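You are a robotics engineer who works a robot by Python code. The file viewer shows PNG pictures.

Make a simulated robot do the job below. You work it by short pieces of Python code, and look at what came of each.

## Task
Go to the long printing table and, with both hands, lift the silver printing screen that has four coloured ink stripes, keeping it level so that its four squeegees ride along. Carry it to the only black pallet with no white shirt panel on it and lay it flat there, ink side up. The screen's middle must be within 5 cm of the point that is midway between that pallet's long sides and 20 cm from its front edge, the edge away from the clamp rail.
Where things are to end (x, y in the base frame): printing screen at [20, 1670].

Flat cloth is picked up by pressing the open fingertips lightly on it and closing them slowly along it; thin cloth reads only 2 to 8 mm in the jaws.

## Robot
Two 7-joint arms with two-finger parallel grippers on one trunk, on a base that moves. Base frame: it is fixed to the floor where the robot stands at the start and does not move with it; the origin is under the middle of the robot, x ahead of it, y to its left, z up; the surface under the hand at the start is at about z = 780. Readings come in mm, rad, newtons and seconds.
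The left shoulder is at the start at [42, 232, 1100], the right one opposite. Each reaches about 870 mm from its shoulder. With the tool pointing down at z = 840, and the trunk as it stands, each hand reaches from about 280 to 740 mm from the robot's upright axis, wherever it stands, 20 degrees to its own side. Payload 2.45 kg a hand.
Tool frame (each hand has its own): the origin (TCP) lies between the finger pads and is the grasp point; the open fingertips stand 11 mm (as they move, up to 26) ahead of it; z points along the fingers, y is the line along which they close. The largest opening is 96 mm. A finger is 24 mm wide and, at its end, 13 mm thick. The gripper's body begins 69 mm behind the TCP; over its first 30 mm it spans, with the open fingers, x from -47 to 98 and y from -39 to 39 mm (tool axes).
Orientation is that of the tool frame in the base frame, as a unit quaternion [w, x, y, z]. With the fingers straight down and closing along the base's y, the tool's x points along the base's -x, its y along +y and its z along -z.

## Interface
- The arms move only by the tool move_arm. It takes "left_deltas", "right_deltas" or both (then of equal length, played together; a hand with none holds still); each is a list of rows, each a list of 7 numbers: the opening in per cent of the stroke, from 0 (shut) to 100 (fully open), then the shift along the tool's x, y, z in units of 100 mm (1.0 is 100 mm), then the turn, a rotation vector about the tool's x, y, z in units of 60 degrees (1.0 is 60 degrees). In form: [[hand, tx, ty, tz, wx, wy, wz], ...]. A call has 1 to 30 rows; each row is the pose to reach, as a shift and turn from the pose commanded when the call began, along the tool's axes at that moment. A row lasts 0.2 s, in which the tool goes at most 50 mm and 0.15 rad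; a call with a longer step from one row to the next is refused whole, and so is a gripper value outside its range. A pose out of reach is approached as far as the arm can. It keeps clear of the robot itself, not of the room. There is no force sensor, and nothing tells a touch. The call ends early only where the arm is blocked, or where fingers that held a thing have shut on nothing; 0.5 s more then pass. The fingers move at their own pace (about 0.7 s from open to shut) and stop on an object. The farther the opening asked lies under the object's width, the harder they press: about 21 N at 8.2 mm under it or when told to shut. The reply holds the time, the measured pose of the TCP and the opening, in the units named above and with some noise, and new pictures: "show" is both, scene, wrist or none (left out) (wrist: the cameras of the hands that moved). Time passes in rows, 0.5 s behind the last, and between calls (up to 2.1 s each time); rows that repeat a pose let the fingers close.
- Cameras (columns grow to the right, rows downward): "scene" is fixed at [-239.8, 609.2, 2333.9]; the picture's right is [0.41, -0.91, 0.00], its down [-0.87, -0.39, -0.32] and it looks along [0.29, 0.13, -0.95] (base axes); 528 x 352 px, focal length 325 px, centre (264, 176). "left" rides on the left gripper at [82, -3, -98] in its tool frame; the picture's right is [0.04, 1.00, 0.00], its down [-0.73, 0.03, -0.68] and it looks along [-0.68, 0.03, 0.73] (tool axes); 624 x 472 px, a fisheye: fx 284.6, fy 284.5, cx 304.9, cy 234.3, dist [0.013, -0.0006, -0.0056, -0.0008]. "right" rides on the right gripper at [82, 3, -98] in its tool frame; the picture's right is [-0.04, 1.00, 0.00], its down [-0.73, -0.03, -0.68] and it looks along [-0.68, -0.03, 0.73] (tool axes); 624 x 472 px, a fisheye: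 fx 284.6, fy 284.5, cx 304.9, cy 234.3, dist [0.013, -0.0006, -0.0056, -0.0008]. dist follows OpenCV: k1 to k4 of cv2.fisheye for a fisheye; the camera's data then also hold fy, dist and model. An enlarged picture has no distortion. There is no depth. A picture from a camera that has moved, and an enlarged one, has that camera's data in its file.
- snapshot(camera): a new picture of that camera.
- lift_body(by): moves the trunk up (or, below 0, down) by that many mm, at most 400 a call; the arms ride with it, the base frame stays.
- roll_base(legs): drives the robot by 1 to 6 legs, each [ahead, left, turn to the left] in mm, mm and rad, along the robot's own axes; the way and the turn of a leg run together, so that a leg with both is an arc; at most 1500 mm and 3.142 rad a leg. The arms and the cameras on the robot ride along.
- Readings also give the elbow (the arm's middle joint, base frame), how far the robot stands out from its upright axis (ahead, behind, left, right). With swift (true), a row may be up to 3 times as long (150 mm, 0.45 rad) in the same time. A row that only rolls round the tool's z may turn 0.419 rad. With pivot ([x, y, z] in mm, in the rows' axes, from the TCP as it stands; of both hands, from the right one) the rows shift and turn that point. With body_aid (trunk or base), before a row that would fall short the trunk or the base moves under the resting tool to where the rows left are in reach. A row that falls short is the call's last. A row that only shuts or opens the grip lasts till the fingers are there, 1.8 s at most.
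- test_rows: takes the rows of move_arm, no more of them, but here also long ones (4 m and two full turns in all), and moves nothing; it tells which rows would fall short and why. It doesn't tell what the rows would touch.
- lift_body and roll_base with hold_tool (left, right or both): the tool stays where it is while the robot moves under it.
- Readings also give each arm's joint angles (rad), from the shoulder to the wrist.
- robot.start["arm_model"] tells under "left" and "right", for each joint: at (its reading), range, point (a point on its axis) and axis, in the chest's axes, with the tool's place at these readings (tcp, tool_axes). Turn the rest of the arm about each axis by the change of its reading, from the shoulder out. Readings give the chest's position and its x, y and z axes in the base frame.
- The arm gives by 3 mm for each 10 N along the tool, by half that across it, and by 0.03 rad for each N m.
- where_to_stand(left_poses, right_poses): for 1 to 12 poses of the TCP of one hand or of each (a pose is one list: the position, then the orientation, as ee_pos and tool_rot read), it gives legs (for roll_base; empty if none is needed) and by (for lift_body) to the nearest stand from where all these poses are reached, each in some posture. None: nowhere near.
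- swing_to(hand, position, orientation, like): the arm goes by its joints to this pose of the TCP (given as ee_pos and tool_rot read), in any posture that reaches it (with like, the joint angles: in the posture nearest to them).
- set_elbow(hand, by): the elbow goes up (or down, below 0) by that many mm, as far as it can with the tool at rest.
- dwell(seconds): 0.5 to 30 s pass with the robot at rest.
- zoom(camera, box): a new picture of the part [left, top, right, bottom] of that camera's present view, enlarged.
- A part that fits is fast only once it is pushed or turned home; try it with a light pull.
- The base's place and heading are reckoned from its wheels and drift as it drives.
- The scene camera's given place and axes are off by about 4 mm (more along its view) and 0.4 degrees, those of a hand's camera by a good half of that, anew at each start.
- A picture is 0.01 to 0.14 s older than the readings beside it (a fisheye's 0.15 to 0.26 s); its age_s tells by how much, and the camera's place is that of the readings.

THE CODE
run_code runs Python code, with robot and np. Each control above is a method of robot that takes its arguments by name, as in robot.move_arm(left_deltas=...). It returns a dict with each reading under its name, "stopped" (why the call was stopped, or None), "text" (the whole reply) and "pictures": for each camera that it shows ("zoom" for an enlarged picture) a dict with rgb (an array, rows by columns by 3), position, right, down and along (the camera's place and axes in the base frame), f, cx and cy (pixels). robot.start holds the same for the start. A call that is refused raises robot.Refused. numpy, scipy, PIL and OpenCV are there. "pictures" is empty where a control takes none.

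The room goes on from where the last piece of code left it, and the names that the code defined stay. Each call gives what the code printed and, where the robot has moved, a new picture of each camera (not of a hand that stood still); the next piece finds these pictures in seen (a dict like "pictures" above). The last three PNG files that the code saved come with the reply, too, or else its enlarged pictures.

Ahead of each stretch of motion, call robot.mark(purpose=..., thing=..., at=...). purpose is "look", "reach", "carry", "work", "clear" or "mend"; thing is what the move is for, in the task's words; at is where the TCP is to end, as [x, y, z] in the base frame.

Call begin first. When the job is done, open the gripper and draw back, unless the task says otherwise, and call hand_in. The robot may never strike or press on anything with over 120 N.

Request:
begin()

```text
The code runs in /workdir/runs/start0.
t: 0.0
left_ee_pos: [461.4, 451.2, 985.2]
left_tool_rot: [-0.001, -0.001, 1.0, 0.0]
left_finger_gap: 96.1
left_joint angles: [1.267, 1.197, -0.757, 1.724, 1.478, -2.012, 0.445]
left_elbow: [183.8, 544.6, 1059.8]
right_ee_pos: [452.3, 24.1, 1009.8]
right_tool_rot: [0.0, 0.0, 1.0, -0.002]
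right_finger_gap: 96.2
right_joint angles: [1.639, 0.183, -1.176, 1.653, 1.562, -1.958, 1.461]
right_elbow: [386.9, -268.0, 1099.6]
trunk travel left (down, up): [-269.0, 298.0]
robot x, y, heading: [-0.4, -3.0, -0.002]
stands out: [512.0, 276.0, 621.0, 331.0]
chest position: [26.4, 3.1, 1101.3]
chest axes: [[0.994, -0.0003, -0.1093], [0.0, 1.0, -0.0028], [0.1093, 0.0028, 0.994]]
at 0 s; pictures: scene, right, left
```

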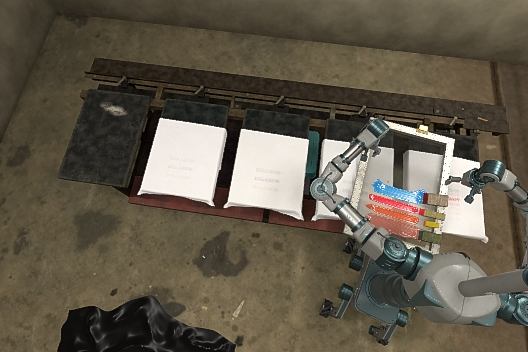

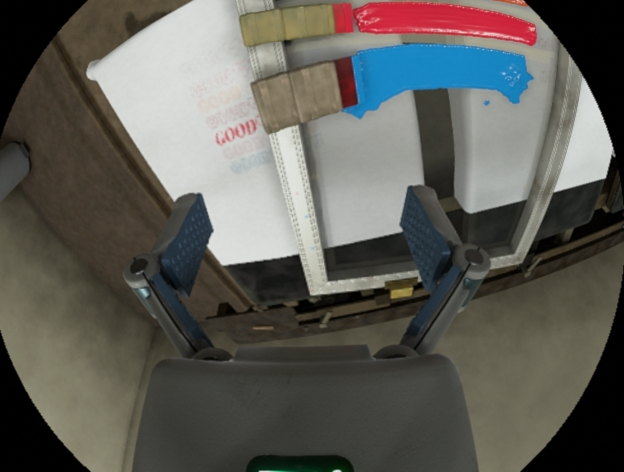

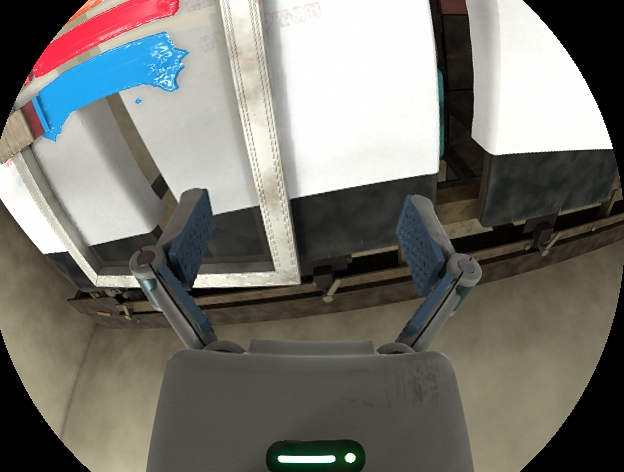

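```python
s=robot.start
print(s.keys())
for k,v in s.items():
    if k not in('pictures',): print(k,v)
for k,p in s['pictures'].items():
    print(k,{a:b for a,b in p.items() if a!='rgb'})
z=robot.zoom(camera='scene',box=[320,100,500,270])
print({a:b for a,b in z['pictures']['zoom'].items() if a!='rgb'},z['pictures']['zoom']['rgb'].shape)
z2=robot.zoom(camera='scene',box=[40,50,220,220])
```

```text
dict_keys(['stopped', 'text', 't', 'left_ee_pos', 'left_tool_rot', 'left_finger_gap', 'left_joint angles', 'left_elbow', 'right_ee_pos', 'right_tool_rot', 'right_finger_gap', 'right_joint angles', 'right_elbow', 'trunk travel left (down, up)', 'robot x, y, heading', 'stands out', 'chest position', 'chest axes', 'pictures', 'arm_model'])
stopped None
text t: 0.0
left_ee_pos: [461.4, 451.2, 985.2]
left_tool_rot: [-0.001, -0.001, 1.0, 0.0]
left_finger_gap: 96.1
left_joint angles: [1.267, 1.197, -0.757, 1.724, 1.478, -2.012, 0.445]
left_elbow: [183.8, 544.6, 1059.8]
right_ee_pos: [452.3, 24.1, 1009.8]
right_tool_rot: [0.0, 0.0, 1.0, -0.002]
right_finger_gap: 96.2
right_joint angles: [1.639, 0.183, -1.176, 1.653, 1.562, -1.958, 1.461]
right_elbow: [386.9, -268.0, 1099.6]
trunk travel left (down, up): [-269.0, 298.0]
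robot x, y, heading: [-0.4, -3.0, -0.002]
stands out: [512.0, 276.0, 621.0, 331.0]
chest position: [26.4, 3.1, 1101.3]
chest axes: [[0.994, -0.0003, -0.1093], [0.0, 1.0, -0.0028], [0.1093, 0.0028, 0.994]]
t 0.0
left_ee_pos [461.4, 451.2, 985.2]
left_tool_rot [-0.001, -0.001, 1.0, 0.0]
left_finger_gap 96.1
left_joint angles [1.267, 1.197, -0.757, 1.724, 1.478, -2.012, 0.445]
left_elbow [183.8, 544.6, 1059.8]
right_ee_pos [452.3, 24.1, 1009.8]
right_tool_rot [0.0, 0.0, 1.0, -0.002]
right_finger_gap 96.2
right_joint angles [1.639, 0.183, -1.176, 1.653, 1.562, -1.958, 1.461]
right_elbow [386.9, -268.0, 1099.6]
trunk travel left (down, up) [-269.0, 298.0]
robot x, y, heading [-0.4, -3.0, -0.002]
stands out [512.0, 276.0, 621.0, 331.0]
chest position [26.4, 3.1, 1101.3]
chest axes [[0.994, -0.0003, -0.1093], [0.0, 1.0, -0.0028], [0.1093, 0.0028, 0.994]]
arm_model {'left': {'at': [1.26641, 1.19782, -0.7573, 1.72439, 1.47812, -2.01236, 0.44523], 'range': [[-1.15192, 2.96706], [-0.40143, 2.56563], [-2.56563, 2.56563], [0.03491, 2.51327], [-2.86234, 2.86234], [-2.00713, 2.00713], [-3.00197, 3.00197]], 'point': [[15.0, 158.3, 1.3], [14.9, 229.3, 1.5], [50.8, 325.2, -9.3], [159.5, 541.4, -19.2], [251.1, 528.6, 32.2], [415.5, 444.3, 143.0], [421.7, 444.6, 88.4]], 'axis': [[0.0003, -1.0, -0.0028], [0.2955, -0.0026, 0.9553], [-0.3479, -0.9316, 0.1051], [0.4436, -0.2623, -0.857], [-0.763, 0.3911, -0.5146], [-0.4271, -0.9026, -0.0528], [-0.1126, -0.0048, 0.9936]], 'slides': [False, False, False, False, False, False, False], 'tcp': [438.7, 445.3, -62.3], 'tool_axes': [[-0.9936, -0.0003, -0.1126], [-0.0009, 1.0, 0.0047], [0.1126, 0.0048, -0.9936]]}, 'right': {'at': [1.63869, 0.18326, -1.1767, 1.65335, 1.5619, -1.95774, 1.46049], 'range': [[-1.15192, 2.96706], [-0.40143, 2.56563], [-2.56563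, 2.56563], [0.03491, 2.51327], [-2.86234, 2.86234], [-2.00713, 2.00713], [-3.00197, 3.00197]], 'point': [[15.1, -164.5, 0.4], [15.1, -235.5, 0.2], [116.1, -254.2, 7.5], [355.9, -270.4, 36.5], [391.9, -180.5, 79.3], [404.5, 17.4, 163.4], [410.7, 17.6, 108.7]], 'axis': [[0.0003, -1.0, -0.0028], [0.0723, 0.0028, -0.9974], [0.9807, -0.1822, 0.0706], [-0.1365, -0.3802, 0.9148], [0.0584, 0.9187, 0.3905], [0.9877, -0.1101, 0.1113], [0.1125, 0.0044, -0.9936]], 'slides': [False, False, False, False, False, False, False], 'tcp': [427.8, 18.3, -41.9], 'tool_axes': [[-0.9937, 0.0001, -0.1125], [-0.0004, 1.0, 0.0044], [0.1125, 0.0044, -0.9936]]}}
scene {'position': array([-239.8,  609.2, 2333.9]), 'right': array([ 0.4068, -0.9135,  0.    ]), 'down': array([-0.8664, -0.3858, -0.3171]), 'along': array([ 0.2897,  0.129 , -0.9484]), 'f': 325.3, 'cx': 264.0, 'cy': 176.0, 'age_s': 0.111}
right {'position': array([ 370.5,   28.4, 1106.3]), 'right': array([3.910e-02, 9.992e-01, 3.000e-04]), 'down': array([ 0.7346, -0.029 ,  0.6778]), 'along': array([ 0.6773, -0.0263, -0.7352]), 'f': 284.6, 'cx': 304.9, 'cy': 234.3, 'fy': 284.5, 'dist': array([ 0.013 , -0.0006, -0.0056, -0.0008]), 'model': 'fisheye', 'age_s': 0.25}
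left {'position': array([ 378.6,  447.9, 1083.6]), 'right': array([-4.000e-02,  9.992e-01, -4.000e-04]), 'down': array([0.734 , 0.0297, 0.6784]), 'along': array([ 0.6779,  0.0268, -0.7347]), 'f': 284.6, 'cx': 304.9, 'cy': 234.3, 'fy': 284.5, 'dist': array([ 0.013 , -0.0006, -0.0056, -0.0008]), 'model': 'fisheye', 'age_s': 0.238}
{'position': array([-239.8,  609.2, 2333.9]), 'right': array([ 0.4068, -0.9135,  0.    ]), 'down': array([-0.8664, -0.3858, -0.3171]), 'along': array([ 0.2897,  0.129 , -0.9484]), 'f': 673.7, 'cx': -18.6, 'cy': 157.4, 'age_s': 0.111} (352, 528, 3)
at 0 s; pictures: 002_zoom.png, 003_zoom.png
```

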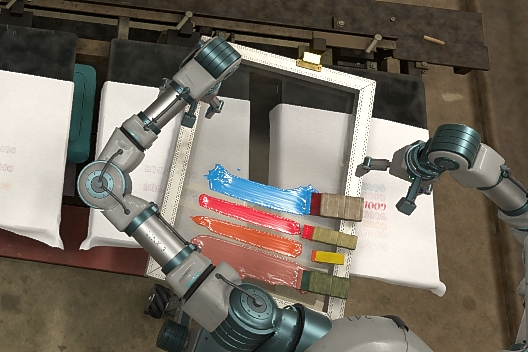

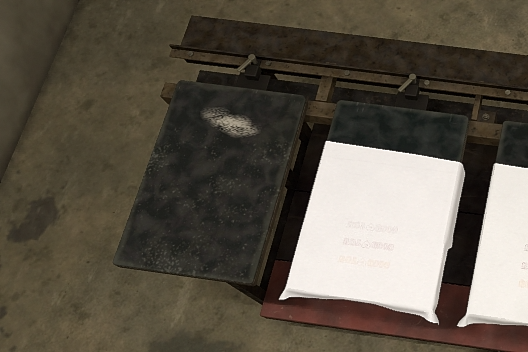

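```python
import cv2, pickle
from PIL import Image
from scipy.spatial.transform import Rotation as R
def ray(p,u,v):
    if p.get('model')=='fisheye':
        K=np.array([[p['f'],0,p['cx']],[0,p['fy'],p['cy']],[0,0,1.]])
        x,y=cv2.fisheye.undistortPoints(np.array([[[u,v]]],float),K,np.array(p['dist'],float))[0,0]
    else:
        x,y=(u-p['cx'])/p['f'],(v-p['cy'])/p['f']
    d=np.array(p['right'])*x+np.array(p['down'])*y+np.array(p['along'])
    return np.array(p['position'],float),d/np.linalg.norm(d)
def onz(p,u,v,z):
    o,d=ray(p,u,v); return o+d*(z-o[2])/d[2]
def proj(p,P):
    P=np.atleast_2d(np.array(P,float))-np.array(p['position'])
    c=np.stack([P@p['right'],P@p['down'],P@p['along']],-1)
    if p.get('model')=='fisheye':
        r=np.hypot(c[:,0],c[:,1]); th=np.arctan2(r,c[:,2]); k=p['dist']
        td=th*(1+k[0]*th**2+k[1]*th**4+k[2]*th**6+k[3]*th**8)
        return np.stack([p['cx']+p['f']*td*c[:,0]/np.maximum(r,1e-9),p['cy']+p['fy']*td*c[:,1]/np.maximum(r,1e-9)],-1)
    return np.stack([p['cx']+p['f']*c[:,0]/c[:,2],p['cy']+p['f']*c[:,1]/c[:,2]],-1)
def tri(obs):
    A=np.zeros((3,3));b=np.zeros(3);rs=[]
    for p,u,v in obs:
        o,d=ray(p,u,v);M=np.eye(3)-np.outer(d,d);A+=M;b+=M@o;rs.append((M,o))
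    X=np.linalg.solve(A,b)
    return X,[np.linalg.norm(M@(X-o)) for M,o in rs]
def ortho(p,z,x0,x1,y0,y1,res=1.0):
    # picture up = +x, left = +y
    xs=np.arange(x1,x0,-res);ys=np.arange(y1,y0,-res)
    X,Y=np.meshgrid(xs,ys,indexing='ij')
    uv=proj(p,np.stack([X.ravel(),Y.ravel(),np.full(X.size,z)],-1)).astype(np.float32)
    return cv2.remap(p['rgb'],uv[:,0].reshape(X.shape),uv[:,1].reshape(X.shape),cv2.INTER_CUBIC)
def save(name,img,scale=1):
    if scale!=1: img=cv2.resize(img,None,fx=scale,fy=scale,interpolation=cv2.INTER_CUBIC)
    Image.fromarray(img).save(name)
def Z(cam,box): return robot.zoom(camera=cam,box=box)['pictures']['zoom']
S0=s['pictures']
za=Z('scene',[370,108,460,168]); zb=Z('scene',[370,170,460,230]); zc=Z('scene',[335,200,455,280])
save('a.png',za['rgb'],2);save('b.png',zb['rgb'],2);save('c.png',zc['rgb'],2)
```

```text
at 0 s; pictures: a.png, b.png, c.png
```

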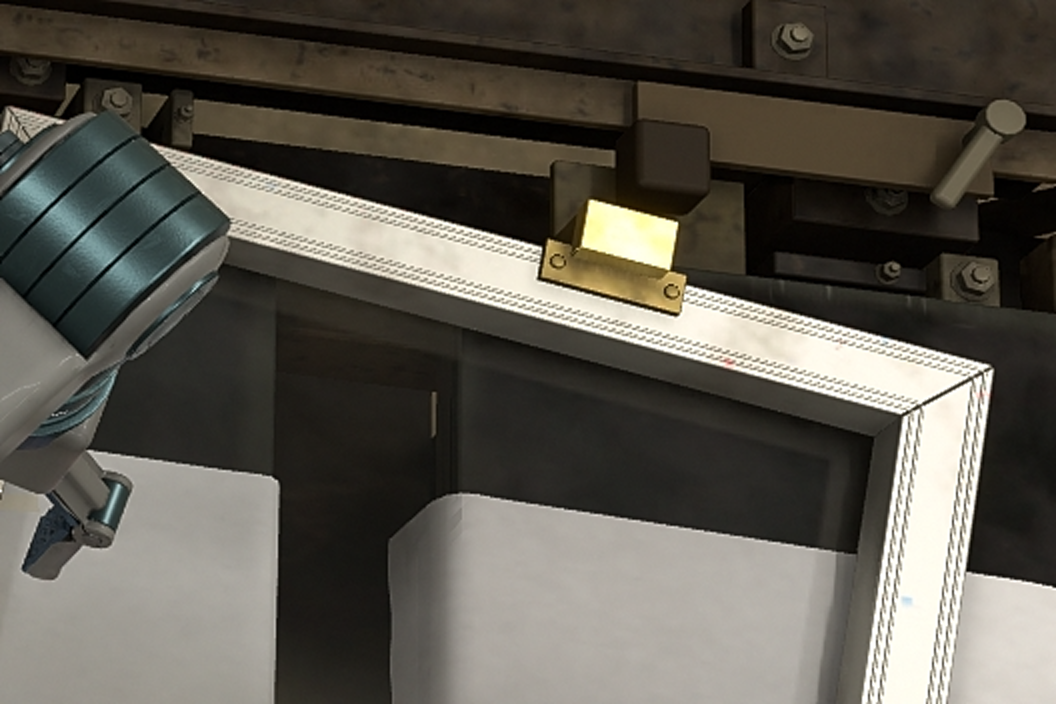

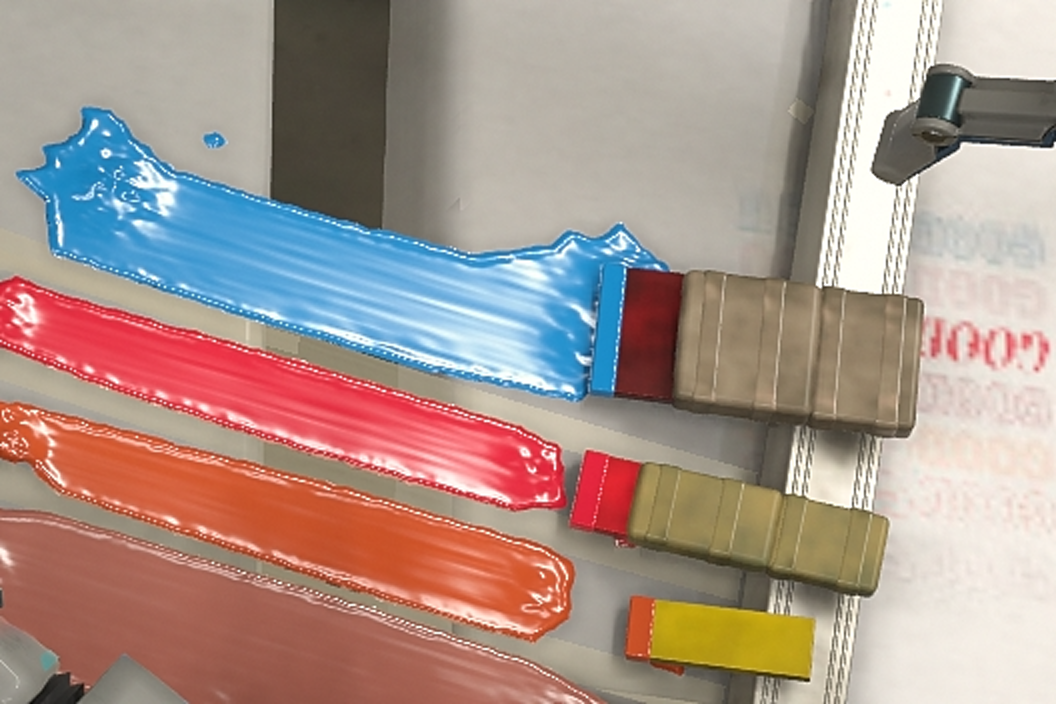

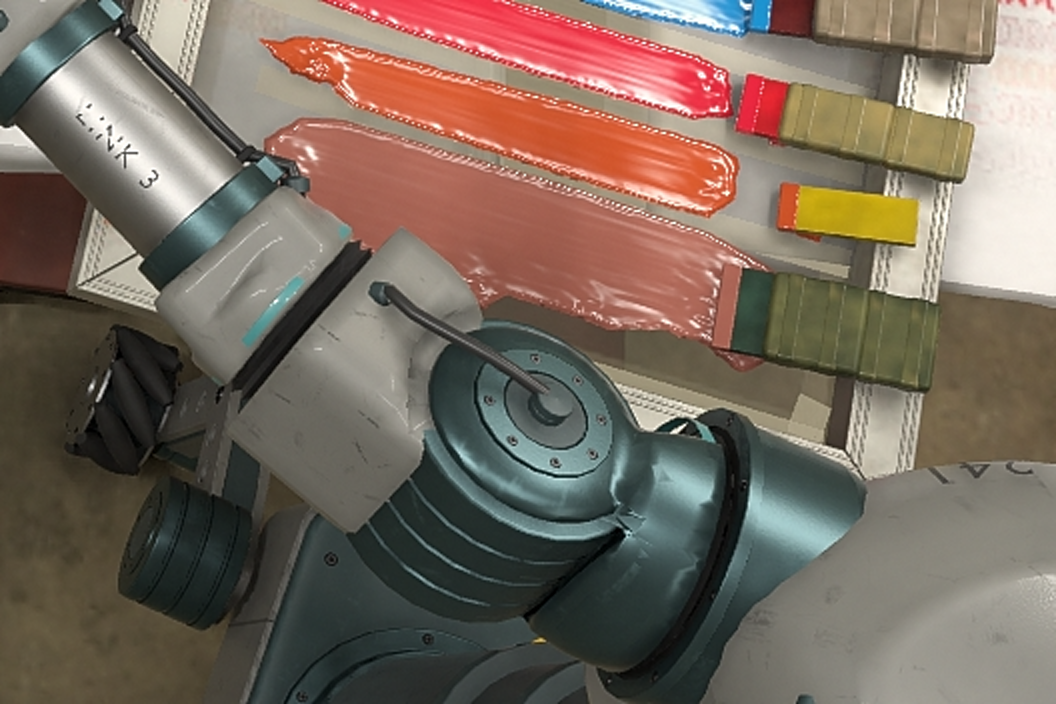

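```python
zr=Z('right',[270,210,450,330]); zl=Z('left',[210,210,390,330]); zr2=Z('right',[200,0,440,160])
save('a.png',zr['rgb'],2);save('b.png',zl['rgb'],2);save('c.png',zr2['rgb'],2)
print({a:b for a,b in zr.items() if a!='rgb'},zr['rgb'].shape)
```

```text
{'position': array([ 370.5,   28.4, 1106.3]), 'right': array([3.910e-02, 9.992e-01, 3.000e-04]), 'down': array([ 0.7346, -0.029 ,  0.6778]), 'along': array([ 0.6773, -0.0263, -0.7352]), 'f': 879.8, 'cx': 112.5, 'cy': 184.3, 'age_s': 0.25} (624, 624, 3)
at 0 s; pictures: a.png, b.png, c.png
```

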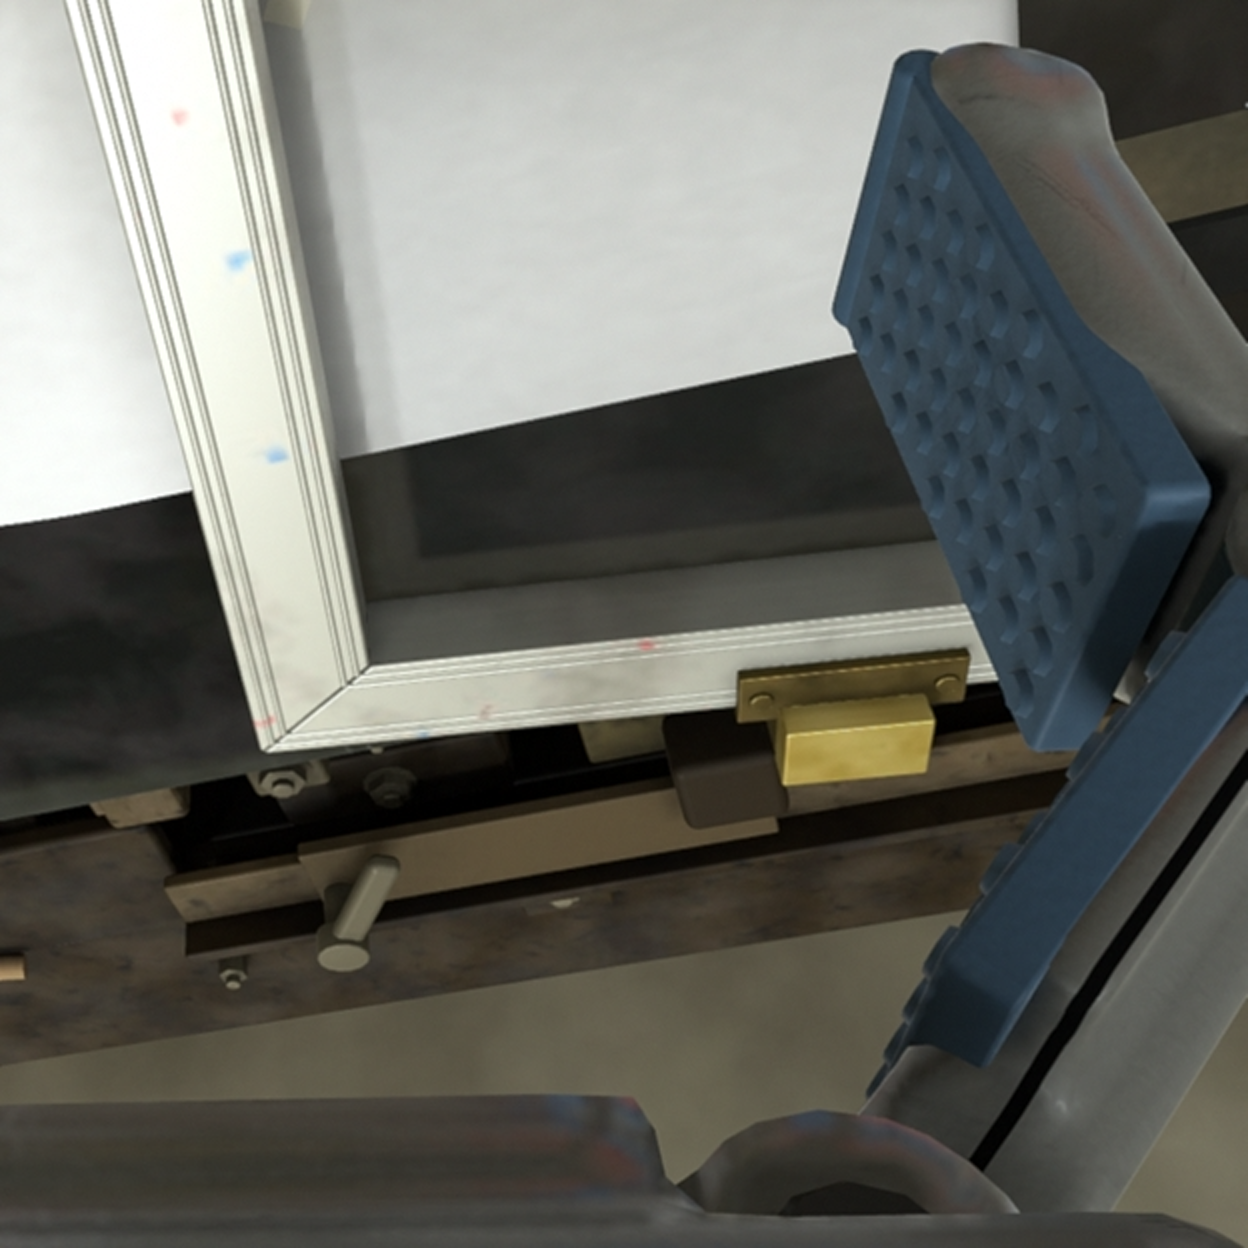

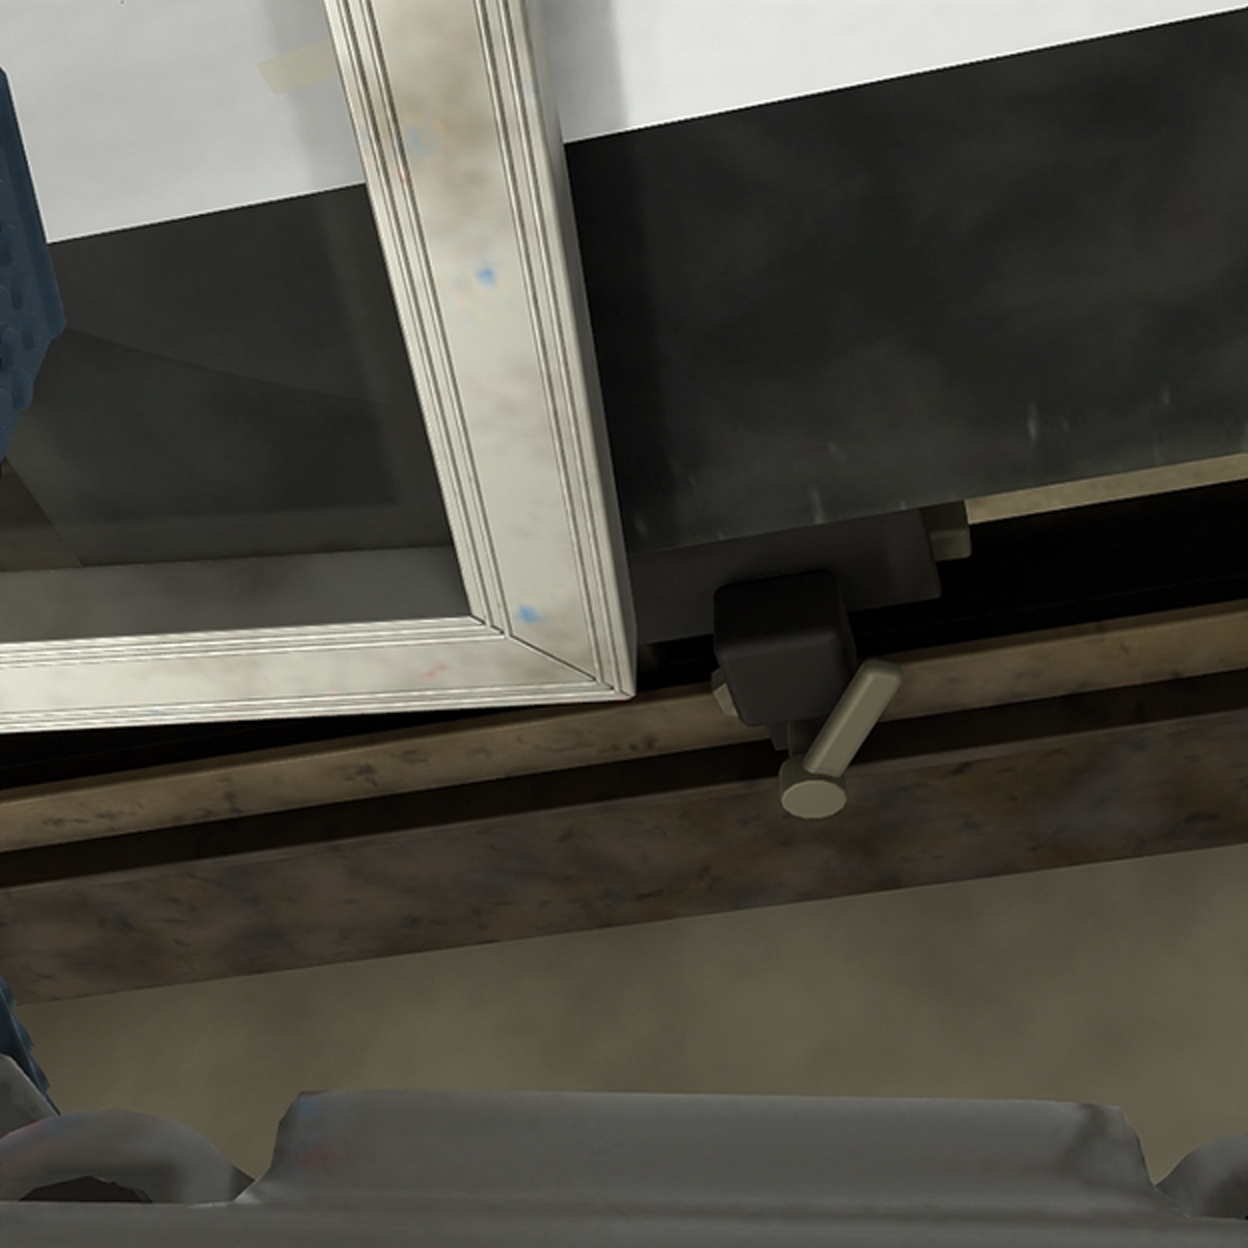

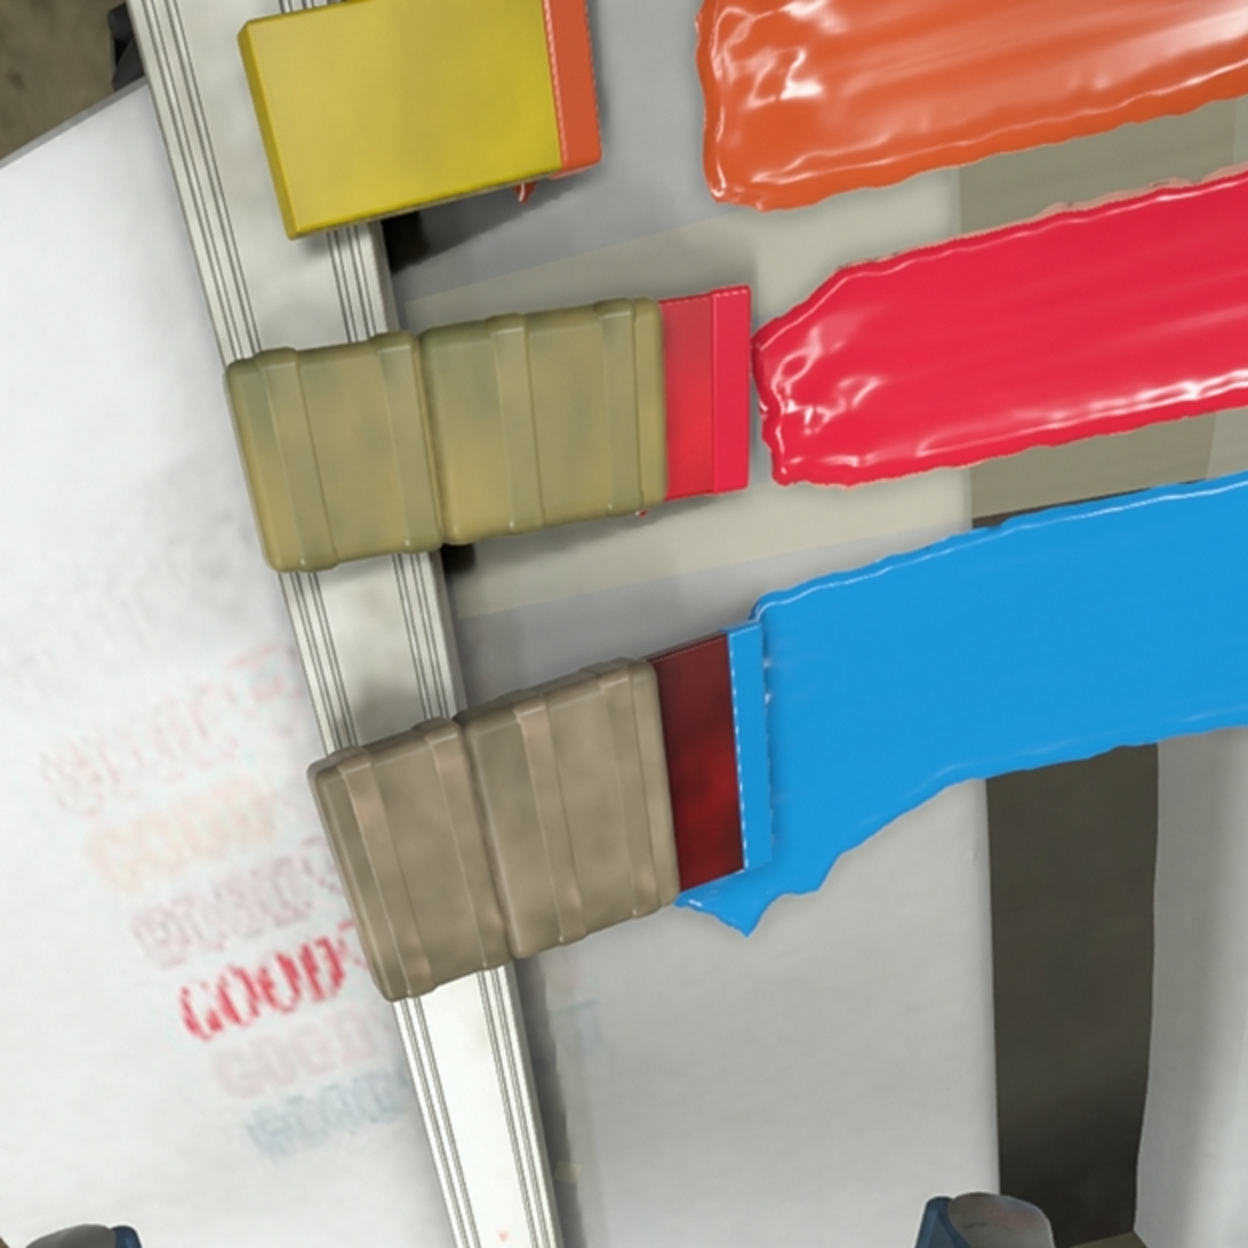

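```python
def h(p,U,V,k=2): return (p,(U+.5)/k-.5,(V+.5)/k-.5)
np.set_printoptions(precision=1,suppress=True)
print('FR outer',tri([h(za,993,367),h(zr,264,751)]))
print('FR inner',tri([h(za,902,416),h(zr,369,667)]))
print('FR inner bottom',tri([h(za,874,436),h(zr,368,603)]))
print('FL outer',tri([h(za,7,107),h(zl,635,695)]))
print('blue spot',tri([h(za,907,601),h(zr,276,455)]))
print('red spot',tri([h(za,728,362),h(zr,647,645)]))
print('knob',tri([h(za,1005,118),h(zr,344,957)]))
print('sq1 corner far',tri([h(zb,922,298),h(zr2,390,998)]))
print('sq1 corner near',tri([h(zb,911,435),h(zr2,309,768)]))
print('yellow',tri([h(zb,815,619),h(zr2,292,237)]))
print('FL outer r/l',tri([(S0['right'],521,263),h(zl,635,695)]))
print('FR outer r/l',tri([(S0['left'],94,286),h(zr,264,751)]))
for z_ in (805,810,815):
    print(z_,onz(*h(za,993,367),z_),onz(*h(zr,264,751),z_),onz(*h(za,7,107),z_),onz(*h(zl,635,695),z_),onz(*h(zc,69,291),z_))
for n,c in zip('abc',['scene','right','left']):
    p=S0[c] if c!='scene' else z['pictures']['zoom']
    save(n+'.png',ortho(p,810,50,850,-150,650,0.8))
```

```text
FR outer (array([792.9,  16. , 817.6]), [np.float64(9.560163291088214), np.float64(9.560163291088385)])
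FR inner (array([751.6,  46.1, 820.7]), [np.float64(8.705405639788482), np.float64(8.705405639788573)])
FR inner bottom (array([750.2,  47.2, 800.4]), [np.float64(8.87597028884135), np.float64(8.8759702888413)])
FL outer (array([753.6, 446.6, 801.8]), [np.float64(10.128189053617247), np.float64(10.128189053617241)])
blue spot (array([664.9,  24.1, 825.9]), [np.float64(7.9377591298853085), np.float64(7.937759129885305)])
red spot (array([745.4, 120. , 820.9]), [np.float64(8.23895627758242), np.float64(8.238956277582547)])
knob (array([918.9,  38.8, 812.3]), [np.float64(10.34554118648139), np.float64(10.345541186481377)])
sq1 corner far (array([456.3,  -3.5, 896. ]), [np.float64(0.9208152840594886), np.float64(0.9208152840592756)])
sq1 corner near (array([415.7, -20.5, 871.3]), [np.float64(4.144998530202868), np.float64(4.144998530202931)])
yellow (array([341.8, -17. , 836.6]), [np.float64(5.286816379932595), np.float64(5.286816379932811)])
FL outer r/l (array([747.9, 456.1, 802.2]), [np.float64(0.002290767791314892), np.float64(0.002290767791412015)])
FR outer r/l (array([800.8,  22.9, 804.5]), [np.float64(0.26469662769337354), np.float64(0.2646966276933096)])
805 [808.8   1.8 805. ] [799.6  22.9 805. ] [755.2 437.  805. ] [744.2 456.  805. ] [120.2 365.8 805. ]
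810 [805.4   3.8 810. ] [792.5  23.  810. ] [751.9 437.6 810. ] [737.6 455.9 810. ] [119.  366.6 810. ]
815 [802.    5.8 815. ] [785.4  23.1 815. ] [748.7 438.2 815. ] [731.1 455.7 815. ] [117.8 367.4 815. ]
at 0 s; pictures: a.png, b.png, c.png
```

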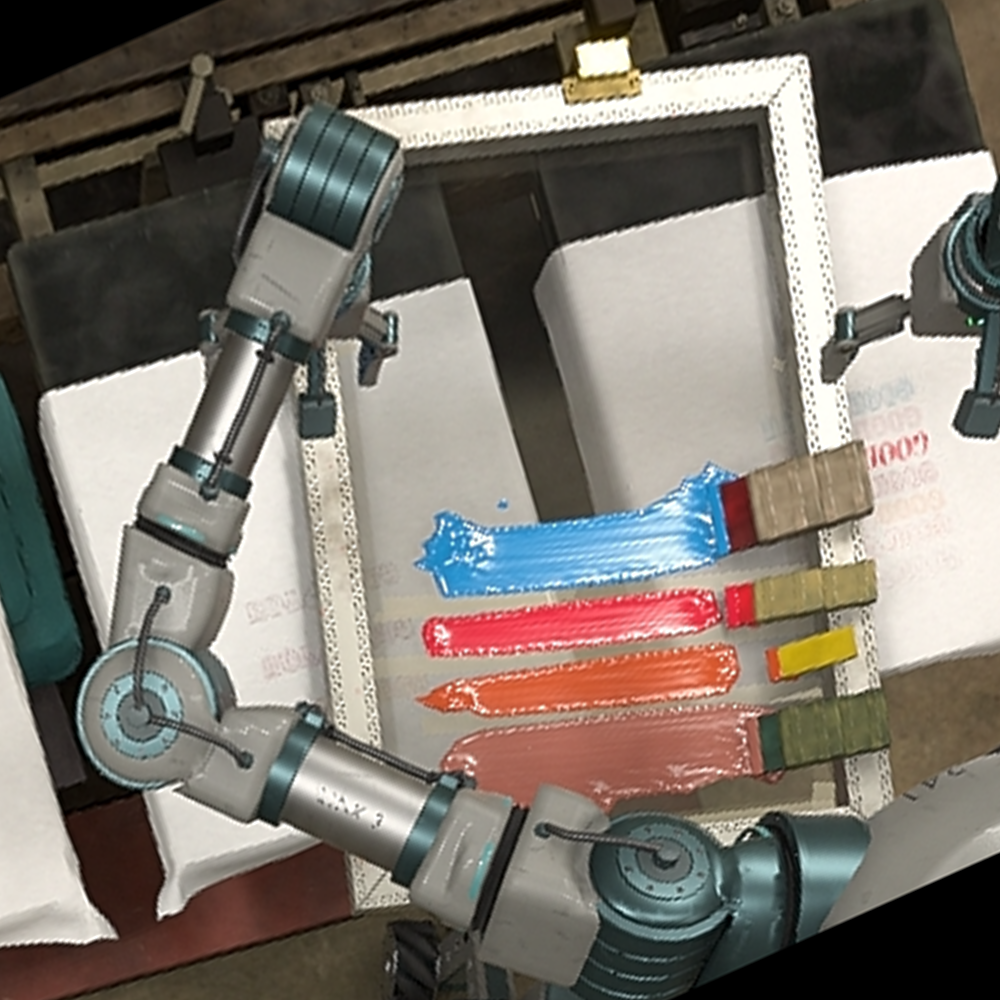

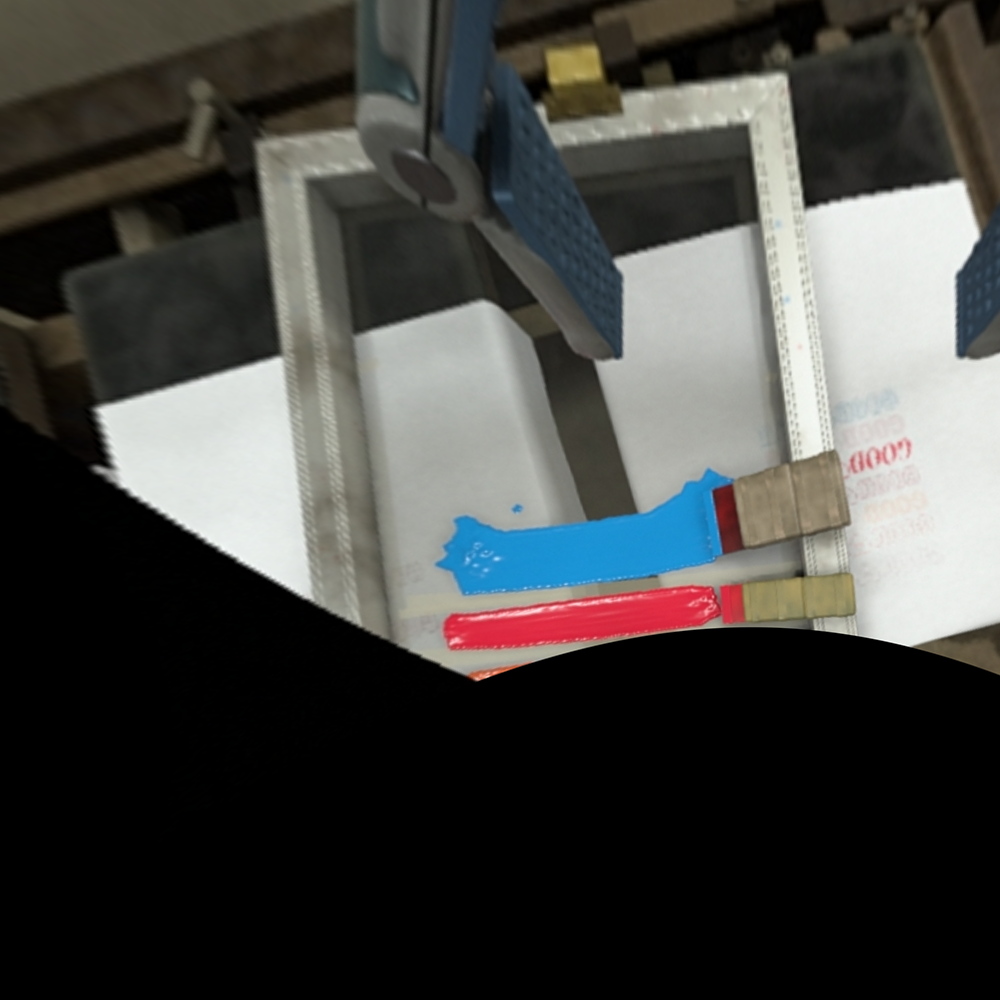

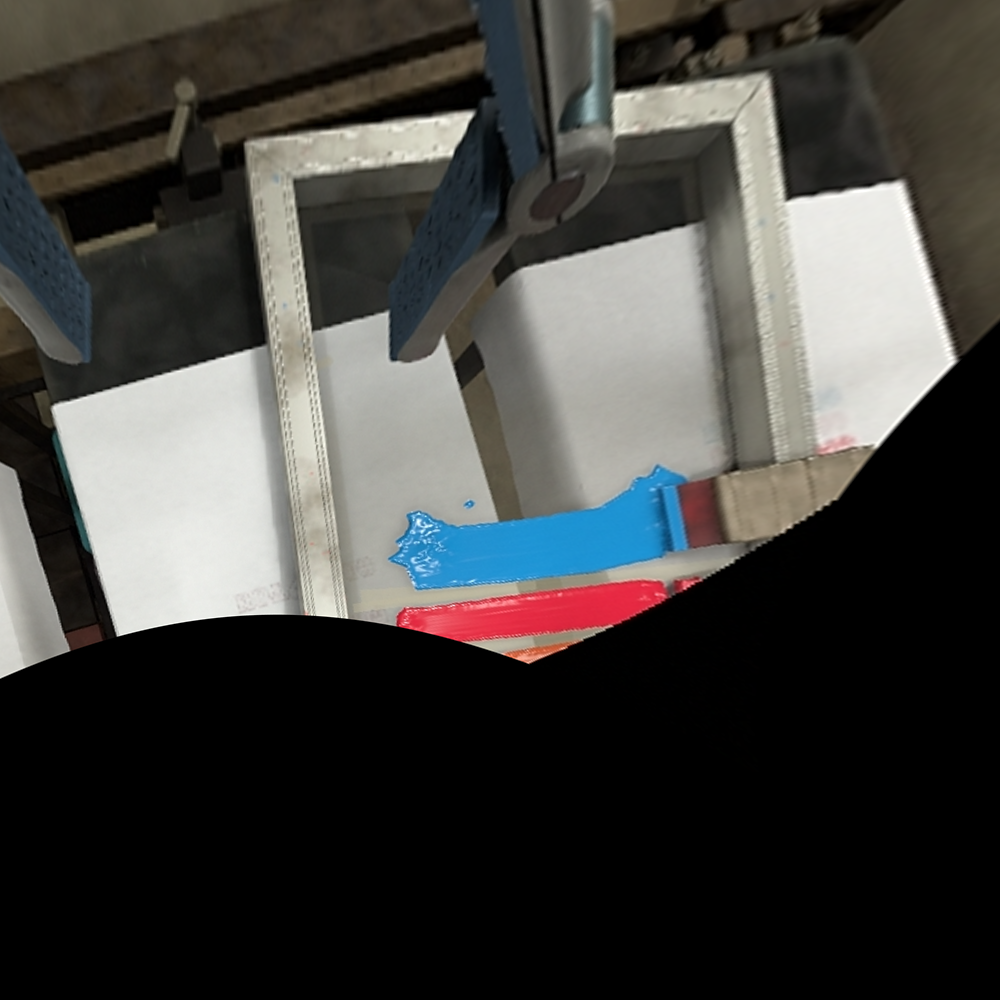

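```python
zr3=Z('right',[470,215,560,305]); zl3=Z('left',[55,235,145,325]); 
zr4=Z('right',[450,30,590,140]); zl4=Z('left',[110,10,290,140])
save('a.png',np.hstack([zr3['rgb'],zl3['rgb']]),1.5);save('b.png',zr4['rgb'],2);save('c.png',zl4['rgb'],2)
```

```text
at 0 s; pictures: a.png, b.png, c.png
```

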